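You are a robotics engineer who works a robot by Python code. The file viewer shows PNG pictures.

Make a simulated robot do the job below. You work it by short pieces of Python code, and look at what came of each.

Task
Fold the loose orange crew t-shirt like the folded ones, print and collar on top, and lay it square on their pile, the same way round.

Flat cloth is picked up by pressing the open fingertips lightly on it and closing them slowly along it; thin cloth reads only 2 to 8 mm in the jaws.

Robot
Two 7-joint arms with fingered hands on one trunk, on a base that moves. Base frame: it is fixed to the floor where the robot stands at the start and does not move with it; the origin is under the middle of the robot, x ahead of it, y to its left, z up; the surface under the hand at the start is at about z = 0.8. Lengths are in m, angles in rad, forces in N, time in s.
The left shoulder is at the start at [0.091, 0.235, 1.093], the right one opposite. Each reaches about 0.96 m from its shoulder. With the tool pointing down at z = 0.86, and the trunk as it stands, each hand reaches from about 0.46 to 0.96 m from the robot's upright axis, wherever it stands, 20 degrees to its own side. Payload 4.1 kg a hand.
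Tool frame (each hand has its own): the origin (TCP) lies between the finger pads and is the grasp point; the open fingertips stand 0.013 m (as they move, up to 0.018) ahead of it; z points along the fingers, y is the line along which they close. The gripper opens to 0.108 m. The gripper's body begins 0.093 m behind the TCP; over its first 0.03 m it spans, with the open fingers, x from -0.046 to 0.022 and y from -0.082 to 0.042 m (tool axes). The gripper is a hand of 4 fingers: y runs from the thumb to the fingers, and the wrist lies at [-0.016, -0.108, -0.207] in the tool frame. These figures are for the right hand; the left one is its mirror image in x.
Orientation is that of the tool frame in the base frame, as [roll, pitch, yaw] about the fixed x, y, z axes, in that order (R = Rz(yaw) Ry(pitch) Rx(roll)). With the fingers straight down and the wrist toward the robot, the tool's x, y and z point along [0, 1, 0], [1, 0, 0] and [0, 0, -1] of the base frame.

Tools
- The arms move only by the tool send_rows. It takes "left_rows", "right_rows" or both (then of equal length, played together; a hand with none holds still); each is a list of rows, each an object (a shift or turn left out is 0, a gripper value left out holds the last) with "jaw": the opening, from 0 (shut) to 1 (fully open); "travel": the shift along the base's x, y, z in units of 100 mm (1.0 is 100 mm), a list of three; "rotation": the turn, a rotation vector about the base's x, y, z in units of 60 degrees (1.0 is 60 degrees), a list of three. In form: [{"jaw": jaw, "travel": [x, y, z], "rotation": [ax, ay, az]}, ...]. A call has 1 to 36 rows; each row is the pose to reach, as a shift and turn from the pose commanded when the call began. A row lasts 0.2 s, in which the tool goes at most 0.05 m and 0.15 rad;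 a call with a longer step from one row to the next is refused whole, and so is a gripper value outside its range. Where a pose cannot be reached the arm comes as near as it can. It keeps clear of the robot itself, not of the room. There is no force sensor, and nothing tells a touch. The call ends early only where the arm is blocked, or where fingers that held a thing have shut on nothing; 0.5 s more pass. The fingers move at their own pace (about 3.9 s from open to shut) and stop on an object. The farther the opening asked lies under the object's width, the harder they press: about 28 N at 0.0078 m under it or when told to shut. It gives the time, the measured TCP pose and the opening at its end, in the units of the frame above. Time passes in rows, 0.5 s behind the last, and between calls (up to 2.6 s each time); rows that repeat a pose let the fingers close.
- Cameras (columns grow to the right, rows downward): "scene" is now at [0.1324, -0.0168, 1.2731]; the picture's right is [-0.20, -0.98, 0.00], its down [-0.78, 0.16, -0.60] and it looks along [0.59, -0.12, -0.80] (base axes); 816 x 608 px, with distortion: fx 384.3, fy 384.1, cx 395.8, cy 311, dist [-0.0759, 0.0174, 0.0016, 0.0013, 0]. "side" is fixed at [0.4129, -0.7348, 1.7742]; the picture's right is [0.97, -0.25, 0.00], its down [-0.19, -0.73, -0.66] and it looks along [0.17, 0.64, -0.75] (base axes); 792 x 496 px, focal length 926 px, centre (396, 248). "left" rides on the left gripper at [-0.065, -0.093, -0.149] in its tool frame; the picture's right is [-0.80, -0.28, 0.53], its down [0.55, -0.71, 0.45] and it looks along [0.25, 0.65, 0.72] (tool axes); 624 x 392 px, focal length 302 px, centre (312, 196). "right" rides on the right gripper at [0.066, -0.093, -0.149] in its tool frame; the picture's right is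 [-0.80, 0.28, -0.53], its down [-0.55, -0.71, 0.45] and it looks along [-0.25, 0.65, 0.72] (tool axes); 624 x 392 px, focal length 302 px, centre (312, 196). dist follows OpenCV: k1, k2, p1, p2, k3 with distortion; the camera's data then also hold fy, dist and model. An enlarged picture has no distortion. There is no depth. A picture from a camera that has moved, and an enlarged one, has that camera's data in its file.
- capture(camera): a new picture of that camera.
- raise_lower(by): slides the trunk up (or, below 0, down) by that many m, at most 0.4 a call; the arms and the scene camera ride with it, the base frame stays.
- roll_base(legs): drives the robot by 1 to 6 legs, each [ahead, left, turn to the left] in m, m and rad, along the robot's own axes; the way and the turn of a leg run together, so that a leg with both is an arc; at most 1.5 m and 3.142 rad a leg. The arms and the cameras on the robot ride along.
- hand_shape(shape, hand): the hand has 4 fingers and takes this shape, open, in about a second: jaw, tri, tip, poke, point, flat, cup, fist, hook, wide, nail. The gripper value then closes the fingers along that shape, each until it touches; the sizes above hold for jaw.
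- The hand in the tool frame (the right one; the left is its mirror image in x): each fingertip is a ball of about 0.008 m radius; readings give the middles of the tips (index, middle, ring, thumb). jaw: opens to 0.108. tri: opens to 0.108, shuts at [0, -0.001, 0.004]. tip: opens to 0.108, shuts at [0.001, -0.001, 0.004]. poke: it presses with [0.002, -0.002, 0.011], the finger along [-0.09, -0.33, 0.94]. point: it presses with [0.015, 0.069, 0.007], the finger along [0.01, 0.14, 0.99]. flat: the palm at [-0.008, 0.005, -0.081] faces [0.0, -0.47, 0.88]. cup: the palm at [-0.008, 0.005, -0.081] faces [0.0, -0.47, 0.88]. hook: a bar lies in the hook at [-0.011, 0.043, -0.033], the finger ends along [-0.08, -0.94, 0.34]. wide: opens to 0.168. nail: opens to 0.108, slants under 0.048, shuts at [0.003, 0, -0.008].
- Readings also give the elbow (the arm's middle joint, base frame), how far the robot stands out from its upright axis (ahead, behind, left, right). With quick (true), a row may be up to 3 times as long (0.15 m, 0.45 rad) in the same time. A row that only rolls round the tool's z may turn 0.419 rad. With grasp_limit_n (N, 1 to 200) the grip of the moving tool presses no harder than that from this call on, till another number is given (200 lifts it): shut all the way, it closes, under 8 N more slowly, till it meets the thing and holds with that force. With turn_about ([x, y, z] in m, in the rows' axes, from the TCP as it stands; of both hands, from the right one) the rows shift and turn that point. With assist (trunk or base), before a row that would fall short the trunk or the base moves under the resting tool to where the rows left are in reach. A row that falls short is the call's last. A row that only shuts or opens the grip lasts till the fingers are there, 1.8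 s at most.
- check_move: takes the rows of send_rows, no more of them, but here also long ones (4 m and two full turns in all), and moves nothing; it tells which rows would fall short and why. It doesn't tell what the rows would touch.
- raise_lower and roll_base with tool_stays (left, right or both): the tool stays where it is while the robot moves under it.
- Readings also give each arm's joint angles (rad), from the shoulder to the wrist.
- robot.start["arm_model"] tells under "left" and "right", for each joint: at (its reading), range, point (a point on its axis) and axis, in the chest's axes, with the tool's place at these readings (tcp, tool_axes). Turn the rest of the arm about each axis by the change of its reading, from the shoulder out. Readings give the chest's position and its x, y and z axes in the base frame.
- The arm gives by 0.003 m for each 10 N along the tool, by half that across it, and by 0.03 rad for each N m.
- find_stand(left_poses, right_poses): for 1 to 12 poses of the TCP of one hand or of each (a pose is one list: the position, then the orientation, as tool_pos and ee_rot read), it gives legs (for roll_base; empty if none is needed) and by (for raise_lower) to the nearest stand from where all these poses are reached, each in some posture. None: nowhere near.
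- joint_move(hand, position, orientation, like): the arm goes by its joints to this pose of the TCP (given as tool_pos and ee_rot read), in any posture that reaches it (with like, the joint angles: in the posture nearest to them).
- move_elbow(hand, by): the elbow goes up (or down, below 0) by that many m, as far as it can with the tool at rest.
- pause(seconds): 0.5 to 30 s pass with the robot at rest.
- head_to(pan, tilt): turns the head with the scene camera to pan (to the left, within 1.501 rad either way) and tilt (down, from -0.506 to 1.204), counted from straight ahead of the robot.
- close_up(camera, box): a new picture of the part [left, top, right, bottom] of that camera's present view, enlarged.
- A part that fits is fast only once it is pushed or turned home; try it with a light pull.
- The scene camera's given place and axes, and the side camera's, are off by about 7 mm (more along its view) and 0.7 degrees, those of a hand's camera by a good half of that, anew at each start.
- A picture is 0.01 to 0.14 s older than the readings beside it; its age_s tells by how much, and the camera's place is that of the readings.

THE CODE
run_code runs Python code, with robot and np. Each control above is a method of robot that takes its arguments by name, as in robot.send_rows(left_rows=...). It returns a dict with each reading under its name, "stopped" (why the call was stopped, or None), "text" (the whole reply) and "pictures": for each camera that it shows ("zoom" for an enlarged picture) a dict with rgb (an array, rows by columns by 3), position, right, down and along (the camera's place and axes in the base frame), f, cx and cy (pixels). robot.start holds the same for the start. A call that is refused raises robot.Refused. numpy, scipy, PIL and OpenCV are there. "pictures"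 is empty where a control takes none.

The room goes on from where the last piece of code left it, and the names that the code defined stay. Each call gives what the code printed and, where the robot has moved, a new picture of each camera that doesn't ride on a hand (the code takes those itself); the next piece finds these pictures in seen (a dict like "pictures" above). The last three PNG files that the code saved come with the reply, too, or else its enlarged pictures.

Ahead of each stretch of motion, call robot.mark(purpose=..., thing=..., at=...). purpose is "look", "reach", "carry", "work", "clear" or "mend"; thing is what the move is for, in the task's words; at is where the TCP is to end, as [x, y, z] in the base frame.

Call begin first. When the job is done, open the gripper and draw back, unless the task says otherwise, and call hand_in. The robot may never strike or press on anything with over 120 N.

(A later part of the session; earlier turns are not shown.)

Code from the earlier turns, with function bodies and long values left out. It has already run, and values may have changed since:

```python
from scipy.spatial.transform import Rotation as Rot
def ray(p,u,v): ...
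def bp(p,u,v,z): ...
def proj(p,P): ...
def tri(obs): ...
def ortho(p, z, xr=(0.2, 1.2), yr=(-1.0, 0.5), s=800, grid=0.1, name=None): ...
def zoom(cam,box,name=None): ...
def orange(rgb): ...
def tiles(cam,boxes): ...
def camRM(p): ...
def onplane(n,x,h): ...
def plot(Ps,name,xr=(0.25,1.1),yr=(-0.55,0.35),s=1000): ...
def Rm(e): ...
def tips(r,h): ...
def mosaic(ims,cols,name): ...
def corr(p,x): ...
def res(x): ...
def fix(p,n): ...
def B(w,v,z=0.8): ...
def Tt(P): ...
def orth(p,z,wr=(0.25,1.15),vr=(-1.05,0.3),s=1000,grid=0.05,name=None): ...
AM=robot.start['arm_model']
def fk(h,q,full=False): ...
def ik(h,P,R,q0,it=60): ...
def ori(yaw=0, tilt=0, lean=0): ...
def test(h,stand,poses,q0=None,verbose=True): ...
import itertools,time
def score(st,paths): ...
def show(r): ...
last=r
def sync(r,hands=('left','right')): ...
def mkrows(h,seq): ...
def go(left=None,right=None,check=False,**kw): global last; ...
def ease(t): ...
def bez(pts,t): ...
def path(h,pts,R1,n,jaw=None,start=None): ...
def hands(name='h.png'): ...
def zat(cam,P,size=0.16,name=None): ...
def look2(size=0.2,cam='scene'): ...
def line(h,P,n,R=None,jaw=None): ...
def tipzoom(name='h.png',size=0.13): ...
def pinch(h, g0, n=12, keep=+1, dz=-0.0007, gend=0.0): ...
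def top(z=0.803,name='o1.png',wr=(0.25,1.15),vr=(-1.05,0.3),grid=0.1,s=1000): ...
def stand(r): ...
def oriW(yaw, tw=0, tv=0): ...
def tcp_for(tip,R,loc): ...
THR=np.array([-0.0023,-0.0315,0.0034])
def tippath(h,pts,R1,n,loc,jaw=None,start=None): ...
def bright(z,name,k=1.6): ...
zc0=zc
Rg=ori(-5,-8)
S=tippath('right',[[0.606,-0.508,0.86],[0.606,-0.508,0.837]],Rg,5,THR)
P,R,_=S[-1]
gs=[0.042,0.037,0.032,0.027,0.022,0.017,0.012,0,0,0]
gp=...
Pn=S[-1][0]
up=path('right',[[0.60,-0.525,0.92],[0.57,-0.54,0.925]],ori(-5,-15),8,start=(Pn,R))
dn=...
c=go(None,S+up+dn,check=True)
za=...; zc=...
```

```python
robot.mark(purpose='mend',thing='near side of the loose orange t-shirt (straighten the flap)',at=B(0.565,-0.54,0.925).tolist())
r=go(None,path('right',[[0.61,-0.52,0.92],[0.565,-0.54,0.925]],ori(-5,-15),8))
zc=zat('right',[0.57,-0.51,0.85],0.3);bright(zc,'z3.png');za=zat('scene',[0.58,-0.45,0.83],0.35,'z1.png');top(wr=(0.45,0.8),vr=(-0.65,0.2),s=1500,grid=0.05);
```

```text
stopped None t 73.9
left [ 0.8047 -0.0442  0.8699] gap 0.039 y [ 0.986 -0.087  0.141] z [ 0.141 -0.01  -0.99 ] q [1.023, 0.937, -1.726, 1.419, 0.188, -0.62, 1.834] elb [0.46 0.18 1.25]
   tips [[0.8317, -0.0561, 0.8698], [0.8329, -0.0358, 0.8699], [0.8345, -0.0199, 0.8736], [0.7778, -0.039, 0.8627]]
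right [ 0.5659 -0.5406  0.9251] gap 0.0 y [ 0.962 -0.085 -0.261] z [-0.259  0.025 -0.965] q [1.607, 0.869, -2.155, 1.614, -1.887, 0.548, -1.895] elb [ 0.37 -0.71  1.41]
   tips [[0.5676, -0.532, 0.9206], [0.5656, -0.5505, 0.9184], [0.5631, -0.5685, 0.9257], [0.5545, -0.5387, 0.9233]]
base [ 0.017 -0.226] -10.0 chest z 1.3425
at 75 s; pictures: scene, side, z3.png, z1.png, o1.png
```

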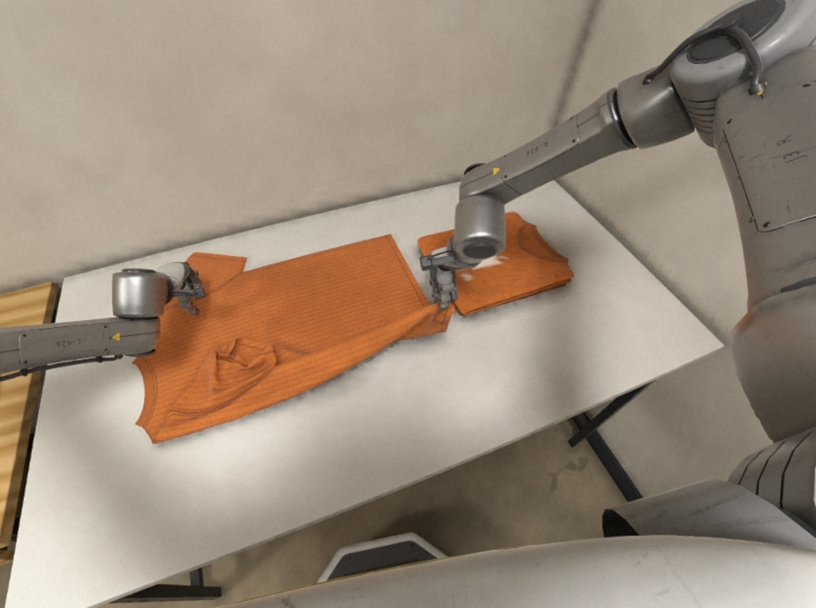

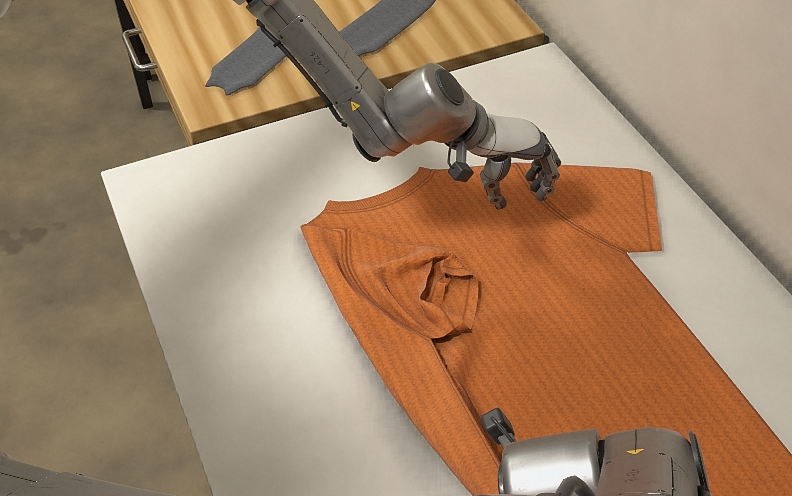

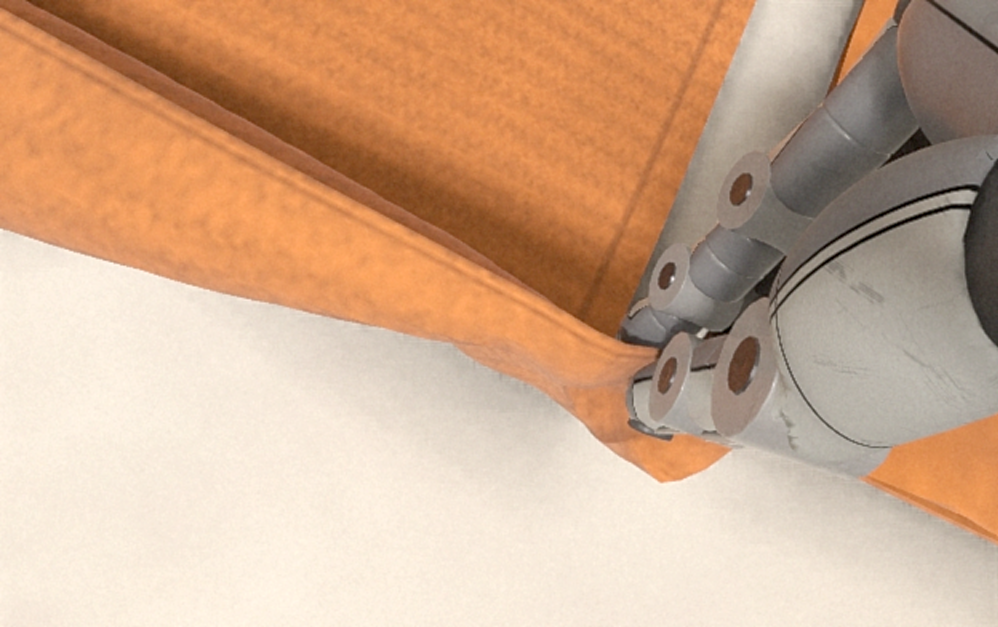

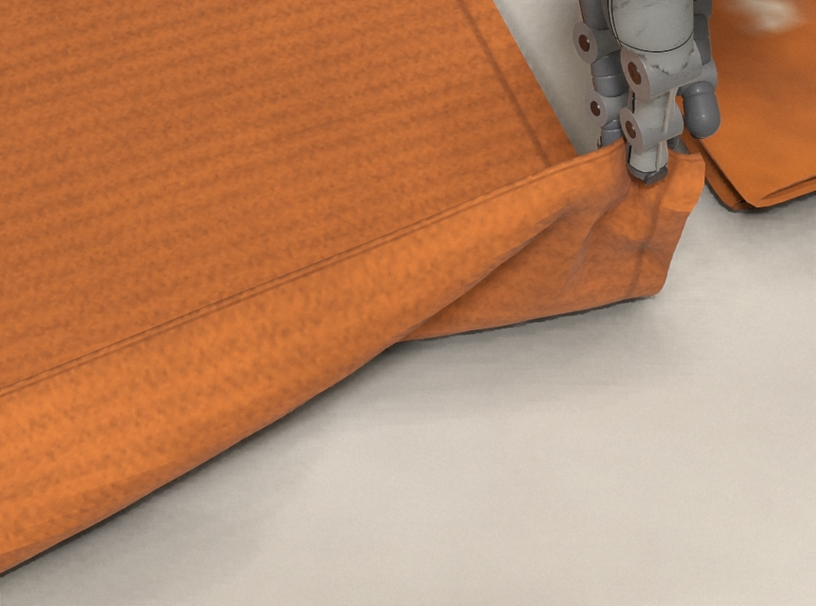

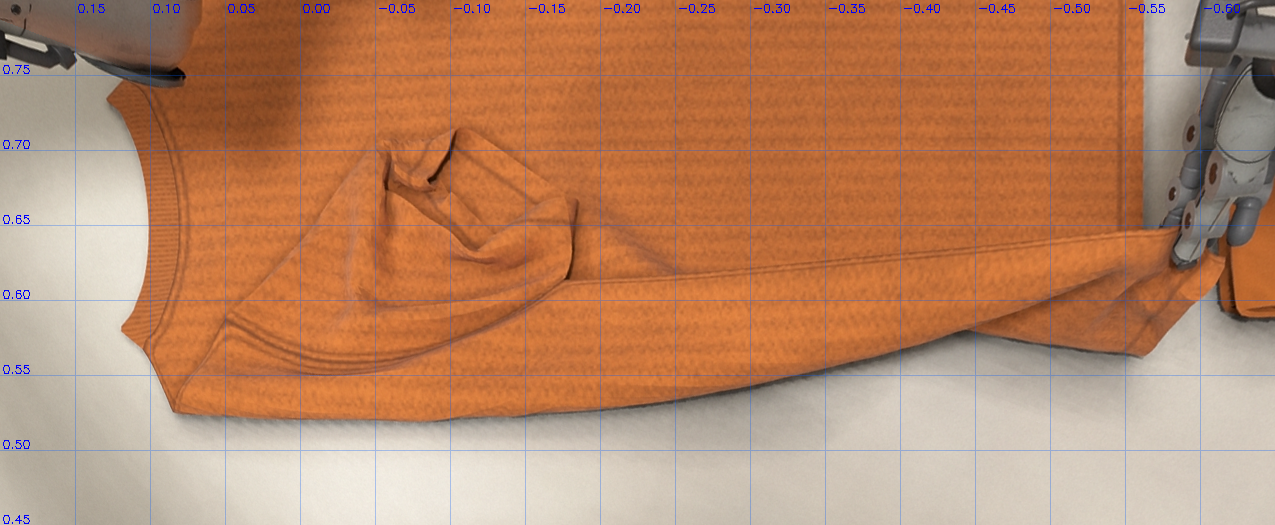

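```python
robot.mark(purpose='work',thing='near side of the loose orange t-shirt (lay it in)',at=B(0.605,-0.543,0.83).tolist())
S=path('right',[[0.52,-0.536,0.91],[0.512,-0.536,0.875]],ori(-5,-18),6)
S+=path('right',[[0.56,-0.54,0.875],[0.603,-0.543,0.832]],ori(-5,-30),8,start=S[-1][:2])
r=go(None,S)
zc=zat('right',[0.58,-0.51,0.82],0.3);bright(zc,'z3.png');za=zat('scene',[0.58,-0.45,0.83],0.35,'z1.png');top();
```

```text
stopped None t 77.9
left [ 0.8047 -0.0445  0.87  ] gap 0.039 y [ 0.986 -0.087  0.143] z [ 0.143 -0.011 -0.99 ] q [1.021, 0.935, -1.726, 1.417, 0.185, -0.62, 1.836] elb [0.46 0.18 1.25]
   tips [[0.8316, -0.0564, 0.87], [0.8329, -0.0361, 0.87], [0.8345, -0.0202, 0.8737], [0.7778, -0.0393, 0.8627]]
right [ 0.6034 -0.5438  0.8315] gap 0.0 y [ 0.861 -0.077 -0.503] z [-0.501  0.042 -0.865] q [1.293, 0.679, -1.969, 1.038, -1.321, 0.726, -2.655] elb [ 0.38 -0.68  1.29]
   tips [[0.6039, -0.5351, 0.8269], [0.6014, -0.5536, 0.8249], [0.6008, -0.5717, 0.8322], [0.5919, -0.5419, 0.8327]]
base [ 0.017 -0.226] -10.0 chest z 1.3437
at 78 s; pictures: scene, side, z3.png, z1.png, o1.png
```

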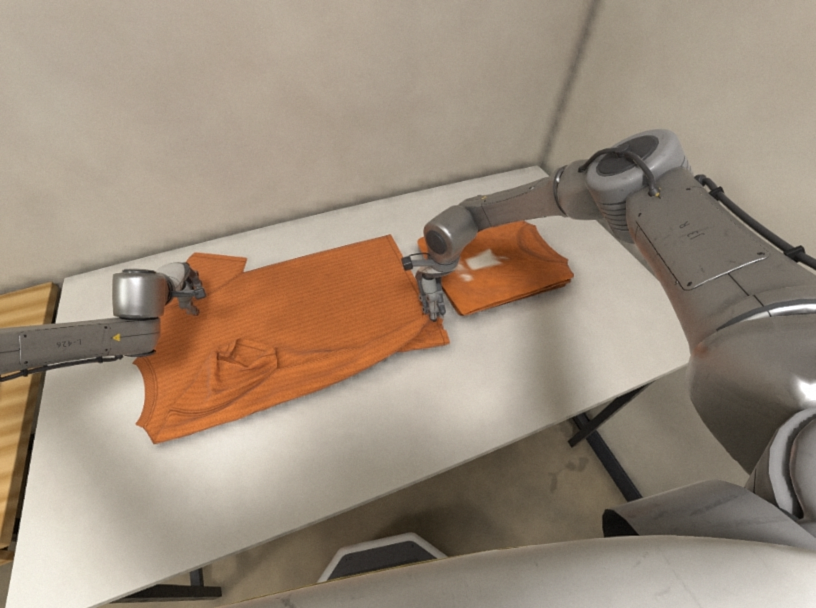

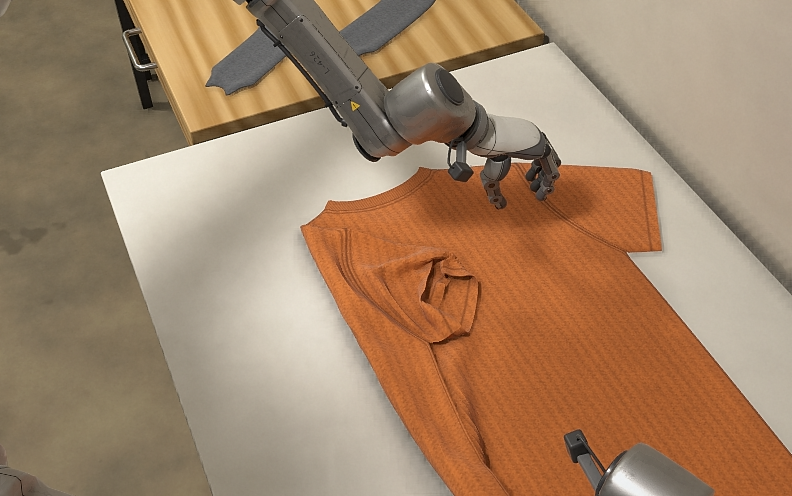

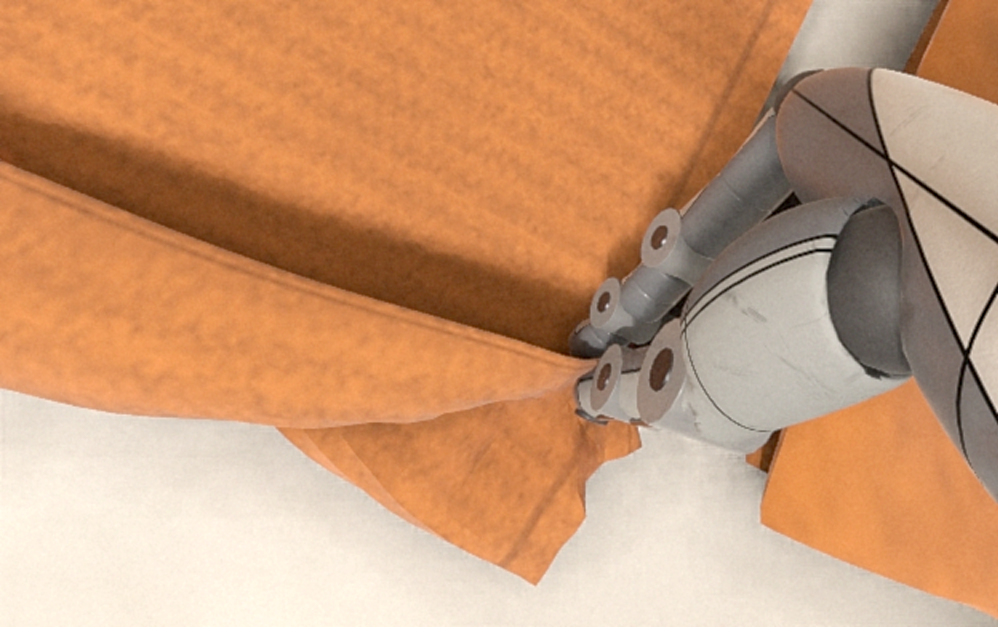

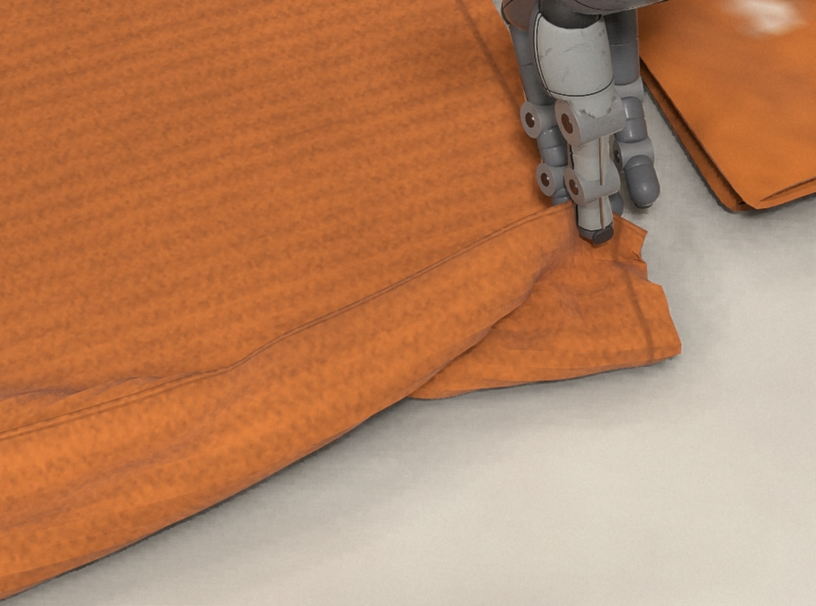

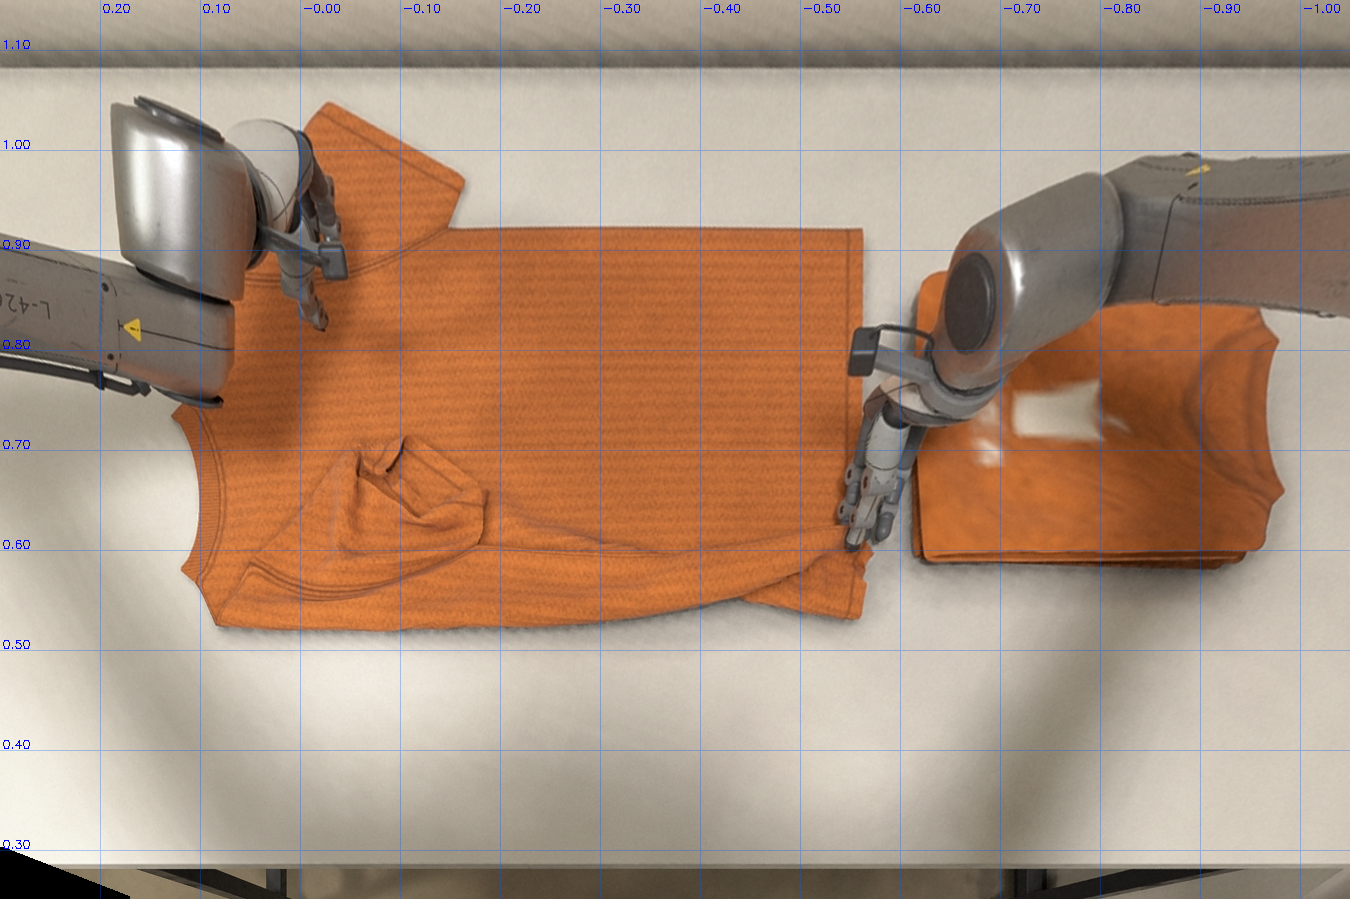

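```python
robot.mark(purpose='clear',thing='near side of the loose orange t-shirt (let go)',at=B(0.72,-0.535,0.89).tolist())
S=path('right',[[0.622,-0.538,0.831]],ori(-5,-22),6,jaw=0.33)
S+=path('right',[[0.68,-0.536,0.828],[0.72,-0.535,0.89]],ori(0,0),8,jaw=0.40,start=S[-1][:2])
r=go(None,S)
za=zat('scene',[0.58,-0.45,0.83],0.35,'z1.png');top();
```

```text
stopped None t 81.8
left [ 0.8047 -0.0443  0.87  ] gap 0.039 y [ 0.986 -0.087  0.141] z [ 0.141 -0.01  -0.99 ] q [1.021, 0.937, -1.726, 1.417, 0.185, -0.62, 1.836] elb [0.46 0.18 1.25]
   tips [[0.8316, -0.0562, 0.8699], [0.8329, -0.0359, 0.87], [0.8345, -0.02, 0.8737], [0.7778, -0.0391, 0.8628]]
right [ 0.7203 -0.5353  0.8893] gap 0.0422 y [ 1.     0.002 -0.002] z [-0.002  0.003 -1.   ] q [1.464, 0.658, -2.082, 1.122, -1.908, 0.33, -2.059] elb [ 0.4  -0.66  1.34]
   tips [[0.7493, -0.5257, 0.8851], [0.7494, -0.5452, 0.8847], [0.7508, -0.562, 0.8899], [0.6919, -0.5367, 0.8861]]
base [ 0.017 -0.226] -10.0 chest z 1.3434
at 82 s; pictures: scene, side, z1.png, o1.png
```

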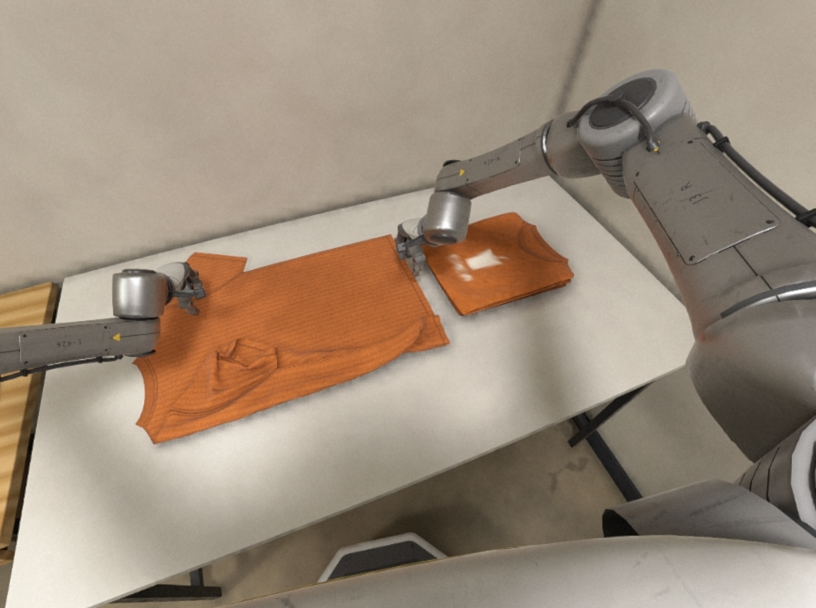

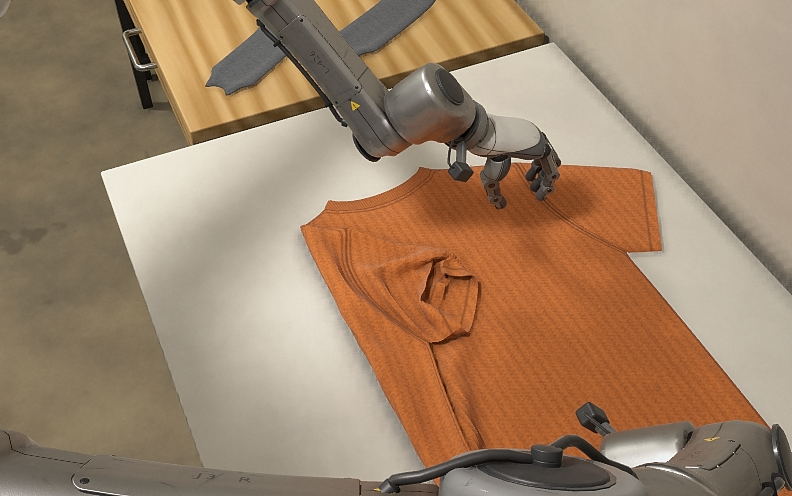

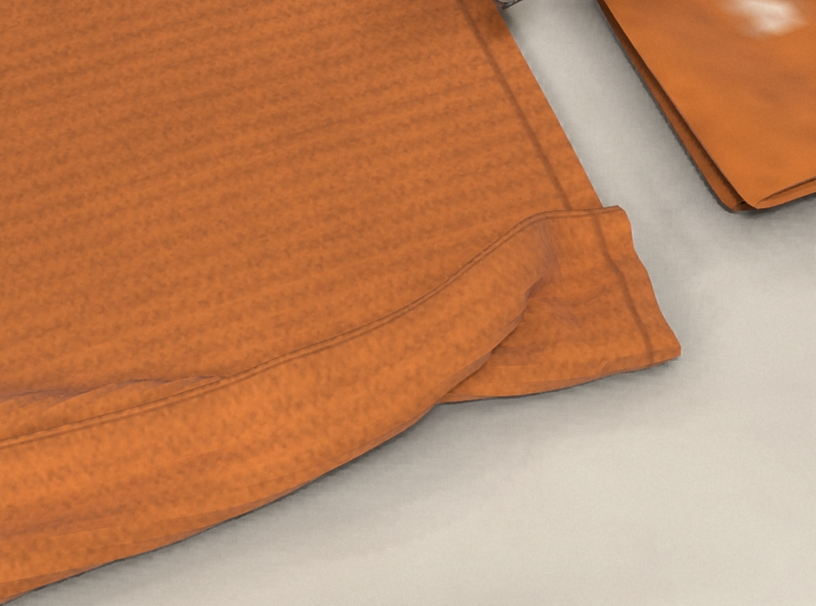

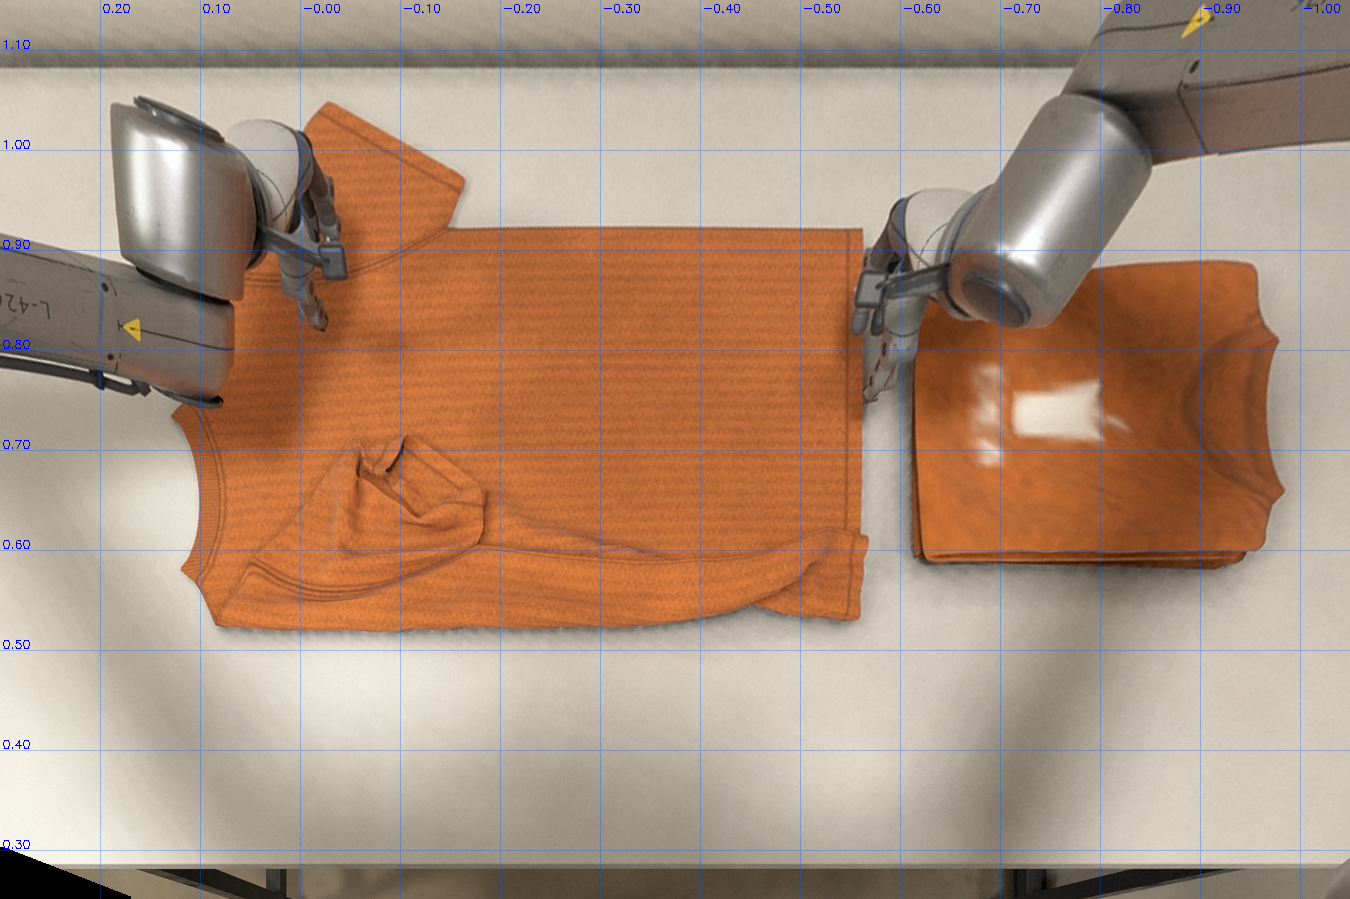

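```python
def ik2(h,P,R,q0,it=50):
    rg=np.array(AM[h]['range']);q=np.array(q0,float)
    for k in range(it):
        p,r,pts,axs=fk(h,q,True)
        e=np.r_[P-p,0.3*Rot.from_matrix(R@r.T).as_rotvec()]
        J=np.vstack([np.cross(axs,p-pts).T,0.3*axs.T])
        Ji=J.T@np.linalg.inv(J@J.T+4e-4*np.eye(6))
        g=0.25*(np.exp(-(q-rg[:,0])/0.25)-np.exp(-(rg[:,1]-q)/0.25)) if k<it-12 else np.zeros(7)
        dq=Ji@e+(np.eye(7)-Ji@J)@g;dq*=min(1,0.25/(np.abs(dq).max()+1e-9))
        q=np.clip(q+dq,rg[:,0]+0.01,rg[:,1]-0.01)
    p,r=fk(h,q);err=np.linalg.norm(np.r_[P-p,0.3*Rot.from_matrix(R@r.T).as_rotvec()])
    return q,err,np.minimum(q-rg[:,0],rg[:,1]-q).min()
ik=ik2
def score(st,paths):
    out=[]
    for h,ps in paths.items():
        o=test(h,st,ps,verbose=False);out+=[max(a for a,b in o),min(b for a,b in o)]
    return np.round(out,3)
P2={'left':[([0.8,-0.05,0.95],ori(0,10)),([0.61,-0.05,0.85],ori(15,20)),([0.8,-0.05,0.95],ori(0,10)),([1.012,-0.052,0.813],ori(-22))],
    'right':[([0.90,-0.535,0.813],ori()),([0.81,-0.535,0.87],ori(0,15)),([0.74,-0.535,0.835],ori(0,30)),([0.68,-0.535,0.84],ori(0,20))]}
for st in itertools.product([0.07,0.10],[-0.26,-0.33],[-10,-18],[-0.05,0.03,0.1]):
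    print(st,score(st,P2))
```

```text
(0.07, -0.26, -10, -0.05) [0.105 0.01  0.    0.113]
(0.07, -0.26, -10, 0.03) [0.025 0.01  0.009 0.01 ]
(0.07, -0.26, -10, 0.1) [0.01 0.11 0.04 0.01]
(0.07, -0.26, -18, -0.05) [0.144 0.01  0.044 0.01 ]
(0.07, -0.26, -18, 0.03) [0.054 0.01  0.074 0.01 ]
(0.07, -0.26, -18, 0.1) [0.    0.045 0.1   0.01 ]
(0.07, -0.33, -10, -0.05) [0.099 0.01  0.    0.11 ]
(0.07, -0.33, -10, 0.03) [0.03  0.01  0.031 0.01 ]
(0.07, -0.33, -10, 0.1) [0.02  0.099 0.077 0.01 ]
(0.07, -0.33, -18, -0.05) [0.28  0.01  0.005 0.01 ]
(0.07, -0.33, -18, 0.03) [0.061 0.01  0.035 0.01 ]
(0.07, -0.33, -18, 0.1) [0.    0.049 0.069 0.01 ]
(0.1, -0.26, -10, -0.05) [0.14  0.01  0.    0.135]
(0.1, -0.26, -10, 0.03) [0.041 0.01  0.013 0.01 ]
(0.1, -0.26, -10, 0.1) [0.    0.06  0.041 0.01 ]
(0.1, -0.26, -18, -0.05) [0.178 0.01  0.    0.098]
(0.1, -0.26, -18, 0.03) [0.069 0.01  0.01  0.01 ]
(0.1, -0.26, -18, 0.1) [0.004 0.01  0.041 0.01 ]
(0.1, -0.33, -10, -0.05) [0.148 0.01  0.    0.095]
(0.1, -0.33, -10, 0.03) [0.065 0.01  0.039 0.01 ]
(0.1, -0.33, -10, 0.1) [0.    0.039 0.082 0.01 ]
(0.1, -0.33, -18, -0.05) [0.217 0.01  0.    0.111]
(0.1, -0.33, -18, 0.03) [0.097 0.01  0.029 0.01 ]
(0.1, -0.33, -18, 0.1) [0.007 0.01  0.069 0.01 ]
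at 82 s; pictures: none, as the robot has not moved
```

```python
P2={'left':[([0.8,-0.05,0.95],ori(0,5)),([0.61,-0.05,0.85],ori(12,3)),([0.56,-0.05,0.85],ori(10,-8)),([0.8,-0.05,0.95],ori(0,5)),([1.012,-0.052,0.813],ori(-20))],
    'right':[([0.90,-0.535,0.813],ori()),([0.81,-0.535,0.87],ori(0,5)),([0.74,-0.535,0.835],ori(0,10)),([0.67,-0.535,0.83],ori(0,-5))]}
for st in itertools.product([0.07,0.09,0.11],[-0.23,-0.29],[-10,-16],[0.0,0.05,0.1]):
    s=score(st,P2)
    if max(s[0],s[2])<0.012: print(st,s)
```

```text
at 82 s; pictures: none, as the robot has not moved
```

```python
for st in [(0.09,-0.29,-10,0.05),(0.09,-0.23,-10,0.05)]:
    print(st)
    for h in P2: test(h,st,P2[h])
```

```text
(0.09, -0.29, -10, 0.05)
left [ 0.8  -0.05  0.95] err 0.000 marg 0.42 [ 0.89  1.32 -0.89  2.1   0.81 -1.27  1.23] elbow [0.46 0.23 1.11]
left [ 0.61 -0.05  0.85] err 0.049 marg 0.01 [ 0.5   1.38 -0.96  2.5   0.4  -1.57  1.75] elbow [0.39 0.27 1.06]
left [ 0.56 -0.05  0.85] err 0.094 marg 0.01 [ 0.42  1.44 -0.8   2.5   0.67 -1.54  1.7 ] elbow [0.36 0.28 1.08]
left [ 0.8  -0.05  0.95] err 0.000 marg 0.42 [ 0.87  1.31 -0.85  2.09  0.81 -1.29  1.22] elbow [0.46 0.23 1.1 ]
left [ 1.012 -0.052  0.813] err 0.000 marg 0.76 [ 1.15  0.75 -1.05  0.8   1.33 -0.82  0.08] elbow [0.58 0.04 1.06]
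right [ 0.9   -0.535  0.813] err 0.000 marg 0.27 [ 1.33  0.53 -1.26  0.76 -1.89  0.82 -2.73] elbow [ 0.49 -0.68  1.08]
right [ 0.81  -0.535  0.87 ] err 0.000 marg 0.80 [ 1.46  0.84 -1.47  1.4  -2.05  0.84 -2.21] elbow [ 0.45 -0.76  1.16]
right [ 0.74  -0.535  0.835] err 0.000 marg 0.47 [ 1.41  0.94 -1.51  1.74 -2.39  0.9  -1.83] elbow [ 0.42 -0.8   1.16]
right [ 0.67  -0.535  0.83 ] err 0.000 marg 0.73 [ 1.47  0.98 -1.59  1.79 -2.06  0.95 -1.99] elbow [ 0.41 -0.8   1.18]
(0.09, -0.23, -10, 0.05)
left [ 0.8  -0.05  0.95] err 0.000 marg 0.41 [ 1.02  1.22 -1.01  2.1   0.78 -1.35  1.34] elbow [0.49 0.25 1.11]
left [ 0.61 -0.05  0.85] err 0.050 marg 0.01 [ 0.83  1.26 -1.29  2.5   0.43 -1.69  1.93] elbow [0.46 0.28 1.07]
left [ 0.56 -0.05  0.85] err 0.102 marg 0.01 [ 0.88  1.36 -1.28  2.5   0.66 -1.6   1.94] elbow [0.44 0.3  1.11]
left [ 0.8  -0.05  0.95] err 0.000 marg 0.40 [ 1.17  1.28 -1.22  2.11  0.8  -1.25  1.43] elbow [0.49 0.26 1.15]
left [ 1.012 -0.052  0.813] err 0.000 marg 0.82 [ 1.25  0.73 -1.32  0.85  1.4  -0.72  0.27] elbow [0.59 0.08 1.08]
right [ 0.9   -0.535  0.813] err 0.000 marg 0.12 [ 1.3   0.6  -1.27  0.72 -1.78  0.78 -2.88] elbow [ 0.48 -0.64  1.08]
right [ 0.81  -0.535  0.87 ] err 0.000 marg 0.66 [ 1.44  0.93 -1.5   1.37 -1.96  0.76 -2.34] elbow [ 0.42 -0.73  1.17]
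right [ 0.74  -0.535  0.835] err 0.000 marg 0.52 [ 1.35  1.05 -1.49  1.72 -2.34  0.79 -1.96] elbow [ 0.39 -0.77  1.16]
right [ 0.67  -0.535  0.83 ] err 0.000 marg 0.75 [ 1.43  1.1  -1.58  1.76 -2.    0.87 -2.14] elbow [ 0.38 -0.78  1.18]
at 82 s; pictures: none, as the robot has not moved
```

```python
def arm_pts(h,st,q):
    w,v,th,dz=st;Rs=Rot.from_euler('z',th,degrees=True).as_matrix();c=np.array([w,v,1.0776+dz])+Rs@[0.004,0,0]
    P,R,pts,axs=fk(h,q,True)
    s=1 if h=='right' else -1
    caps=[(pts[2],pts[3],0.07),(pts[3],pts[5],0.05),(pts[5],pts[6],0.06),(pts[6],P+R@[-0.016*s,-0.06,-0.15],0.055),(P+R@[-0.016*s,-0.06,-0.15],P+R@[-0.012*s,0.0,-0.08],0.04),(P+R@[-0.012*s,0.0,-0.08],P+R@[-0.01*s,0,-0.01],0.03),(P+R@[0.066*s,-0.093,-0.149],P+R@[0.06*s,-0.10,-0.16],0.025)]
    return [(Rs@a+c,Rs@b+c,r) for a,b,r in caps]
def capd(A_,B_):
    t=np.linspace(0,1,8)[:,None];m=9
    for a,b,r in A_:
        pa=a+(b-a)*t
        for c,d,s in B_:
            pb=c+(d-c)*t;m=min(m,np.linalg.norm(pa[:,None]-pb[None],axis=2).min()-r-s)
    return m
def both(st,Lp,Rp,q0=None,verbose=False):
    w,v,th,dz=st;Rs=Rot.from_euler('z',th,degrees=True).as_matrix();c=np.array([w,v,1.0776+dz])+Rs@[0.004,0,0]
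    q={'left':np.array([0.9,1.0,-1.2,1.6,0.8,-1.0,1.2]),'right':np.array([1.3,0.9,-1.4,1.5,-2.0,0.9,-2.0])} if q0 is None else dict(q0)
    E=0;M=9;D=9;Z=9
    for l,r_ in zip(Lp,Rp):
        cp={};row=[]
        for h,(P,R) in(('left',l[:2]),('right',r_[:2])):
            q[h],e,m=ik(h,Rs.T@(np.array(P)-c),Rs.T@R,q[h],it=36);E=max(E,e);M=min(M,m);cp[h]=arm_pts(h,st,q[h]);row+=[round(e,3),round(m,2),np.round(q[h],1).tolist()]
            Z=min(Z,min(min(a[2],b[2])-rr for a,b,rr in (cp[h][k] for k in(1,2,3,6))))
        d=capd(cp['left'],cp['right']);D=min(D,d)
        if verbose: print(np.round(l[0],2),row,round(d,3))
    return round(E,3),round(M,2),round(D,3),round(Z,3)
# first half and second half of the half fold, near hand / far hand both ways
res=[]
t=time.time()
for far in('left','right'):
    wl,wr_=(0.77,0.55) if far=='left' else (0.55,0.77)
    for w0,v0,th,dz in itertools.product([0.0,0.07],[-0.1,-0.22,-0.34],[-20,0,20],[0.05,0.2]):
        st=(w0,v0,th,dz)
        Lp=[([wl,0.06,0.815],oriW(0,0,0)),([wl,-0.2,1.04],oriW(0,0,25)),([wl,-0.49,0.86],oriW(0,0,50))]
        Rp=[([wr_,0.06,0.815],oriW(0,0,0)),([wr_,-0.2,1.04],oriW(0,0,25)),([wr_,-0.49,0.86],oriW(0,0,50))]
        a=both(st,Lp[:2],Rp[:2]);b=both(st,Lp[1:],Rp[1:]);res.append((far,st,a,b))
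print(time.time()-t)
for x in res:
    ok=[y[0]<0.005 and y[2]>-0.01 for y in x[2:]]
    if any(ok): print(x[0],x[1],[np.array(y).tolist() for y in x[2:]],ok)
```

```text
5.485009431838989
left (0.0, -0.1, -20, 0.05) [[0.0, 0.22, 0.066, 0.91], [0.136, 0.01, 0.0, 0.85]] [np.True_, np.False_]
left (0.0, -0.1, -20, 0.2) [[0.0, 0.08, 0.067, 0.91], [0.165, 0.01, 0.041, 0.887]] [np.True_, np.False_]
left (0.0, -0.1, 0, 0.05) [[0.0, 0.42, 0.041, 0.91], [0.323, 0.01, 0.041, 0.834]] [np.True_, np.False_]
left (0.0, -0.1, 0, 0.2) [[0.0, 0.38, 0.049, 0.91], [0.372, 0.01, 0.051, 0.889]] [np.True_, np.False_]
left (0.0, -0.22, 0, 0.05) [[0.0, 0.3, 0.028, 0.91], [0.159, 0.07, 0.053, 0.889]] [np.True_, np.False_]
left (0.0, -0.22, 0, 0.2) [[0.0, 0.13, 0.029, 0.91], [0.227, 0.01, 0.061, 0.889]] [np.True_, np.False_]
left (0.0, -0.34, -20, 0.05) [[0.36, 0.01, 0.061, 0.91], [0.0, 0.35, 0.053, 0.88]] [np.False_, np.True_]
left (0.07, -0.1, -20, 0.05) [[0.0, 0.24, 0.068, 0.91], [0.105, 0.01, 0.007, 0.84]] [np.True_, np.False_]
left (0.07, -0.1, -20, 0.2) [[0.0, 0.11, 0.068, 0.91], [0.143, 0.01, 0.05, 0.889]] [np.True_, np.False_]
left (0.07, -0.1, 0, 0.05) [[0.0, 0.2, 0.066, 0.91], [0.295, 0.01, 0.068, 0.825]] [np.True_, np.False_]
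left (0.07, -0.1, 0, 0.2) [[0.0, 0.15, 0.063, 0.91], [0.363, 0.01, 0.068, 0.889]] [np.True_, np.False_]
left (0.07, -0.22, 0, 0.05) [[0.0, 0.28, 0.049, 0.91], [0.214, 0.01, 0.068, 0.889]] [np.True_, np.False_]
left (0.07, -0.22, 0, 0.2) [[0.0, 0.14, 0.049, 0.91], [0.279, 0.01, 0.068, 0.889]] [np.True_, np.False_]
left (0.07, -0.22, 20, 0.05) [[0.0, 0.05, 0.021, 0.91], [0.468, 0.01, 0.048, 0.889]] [np.True_, np.False_]
left (0.07, -0.34, -20, 0.05) [[0.307, 0.01, 0.058, 0.91], [0.0, 0.32, 0.068, 0.88]] [np.False_, np.True_]
left (0.07, -0.34, -20, 0.2) [[0.409, 0.01, 0.068, 0.91], [0.0, 0.35, 0.068, 0.88]] [np.False_, np.True_]
right (0.0, -0.1, 0, 0.05) [[0.0, 0.19, 0.054, 0.91], [0.348, 0.01, 0.054, 0.887]] [np.True_, np.False_]
right (0.0, -0.1, 20, 0.05) [[0.0, 0.37, 0.062, 0.91], [0.491, 0.01, 0.063, 0.888]] [np.True_, np.False_]
right (0.0, -0.1, 20, 0.2) [[0.0, 0.23, 0.068, 0.91], [0.63, 0.01, 0.068, 0.883]] [np.True_, np.False_]
right (0.0, -0.22, 20, 0.05) [[0.0, 0.44, 0.068, 0.91], [0.382, 0.01, 0.068, 0.873]] [np.True_, np.False_]
right (0.0, -0.34, 0, 0.05) [[0.143, 0.01, 0.052, 0.91], [0.0, 0.15, 0.002, 0.88]] [np.False_, np.True_]
right (0.07, -0.1, 0, 0.2) [[0.0, 0.33, 0.068, 0.91], [0.41, 0.01, 0.068, 0.885]] [np.True_, np.False_]
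right (0.07, -0.1, 20, 0.05) [[0.0, 0.25, 0.054, 0.91], [0.501, 0.01, 0.057, 0.87]] [np.True_, np.False_]
right (0.07, -0.1, 20, 0.2) [[0.0, 0.25, 0.058, 0.91], [0.619, 0.01, 0.057, 0.889]] [np.True_, np.False_]
right (0.07, -0.22, 20, 0.05) [[0.0, 0.23, 0.068, 0.91], [0.323, 0.01, 0.068, 0.877]] [np.True_, np.False_]
right (0.07, -0.22, 20, 0.2) [[0.0, 0.43, 0.068, 0.91], [0.443, 0.01, 0.068, 0.889]] [np.True_, np.False_]
at 82 s; pictures: none, as the robot has not moved
```

```python
def roll_to(w,v,th=None,**kw):
    global last
    st=stand(last);a=np.radians(st[2]);dw,dv=w-st[0],v-st[1]
    leg=[float(dw*np.cos(a)+dv*np.sin(a)),float(-dw*np.sin(a)+dv*np.cos(a)),0.0 if th is None else float(np.radians(th-st[2]))]
    r=robot.roll_base(legs=[leg],**kw);last=r;sync(r);show(r);return r
robot.mark(purpose='reach',thing='far sleeve and far hem corner of the loose orange t-shirt',at=B(1.01,-0.05,0.82).tolist())
r=robot.raise_lower(by=-0.225,tool_stays='both');last=r;sync(r);show(r)
if not r['stopped']:
    r=roll_to(0.08,-0.28)
    top();orth(fix(robot.capture(camera='side')['pictures']['side'],'side'),0.804,wr=(0.45,1.1),vr=(-0.6,0.2),s=1400,grid=0.05,name='o2.png');hp=hands()
```

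```text
stopped None t 85.8
left [ 0.8051 -0.0443  0.8711] gap 0.039 y [ 0.986 -0.086  0.143] z [ 0.143 -0.012 -0.99 ] q [1.452, 1.213, -1.803, 1.831, 0.639, -0.78, 1.588] elb [0.45 0.22 1.18]
   tips [[0.832, -0.0562, 0.8711], [0.8333, -0.036, 0.8711], [0.8349, -0.02, 0.8748], [0.7782, -0.0392, 0.8638]]
right [ 0.7191 -0.5349  0.8904] gap 0.0422 y [ 1.     0.002 -0.002] z [-0.002  0.003 -1.   ] q [1.81, 0.916, -2.047, 1.391, -1.536, 0.548, -2.377] elb [ 0.35 -0.7   1.26]
   tips [[0.748, -0.5253, 0.8862], [0.7482, -0.5448, 0.8858], [0.7495, -0.5616, 0.891], [0.6907, -0.5363, 0.8872]]
base [ 0.017 -0.226] -10.0 chest z 1.1175
stopped None t 87.3
left [ 0.8683 -0.0963  0.8691] gap 0.039 y [ 0.987 -0.085  0.139] z [ 0.139 -0.01  -0.99 ] q [1.45, 1.211, -1.803, 1.829, 0.639, -0.78, 1.588] elb [0.51 0.17 1.18]
   tips [[0.8953, -0.1082, 0.869], [0.8965, -0.0879, 0.869], [0.8981, -0.072, 0.8727], [0.8414, -0.0912, 0.8619]]
right [ 0.7829 -0.5868  0.8884] gap 0.0422 y [ 1.     0.002 -0.004] z [-0.004  0.005 -1.   ] q [1.808, 0.915, -2.047, 1.389, -1.536, 0.548, -2.377] elb [ 0.42 -0.75  1.26]
   tips [[0.8119, -0.5772, 0.8841], [0.812, -0.5967, 0.8837], [0.8134, -0.6135, 0.8889], [0.7545, -0.5882, 0.8853]]
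base [ 0.08  -0.283] -10.2 chest z 1.1175
at 87 s; pictures: scene, side, o1.png, o2.png, h.png
```

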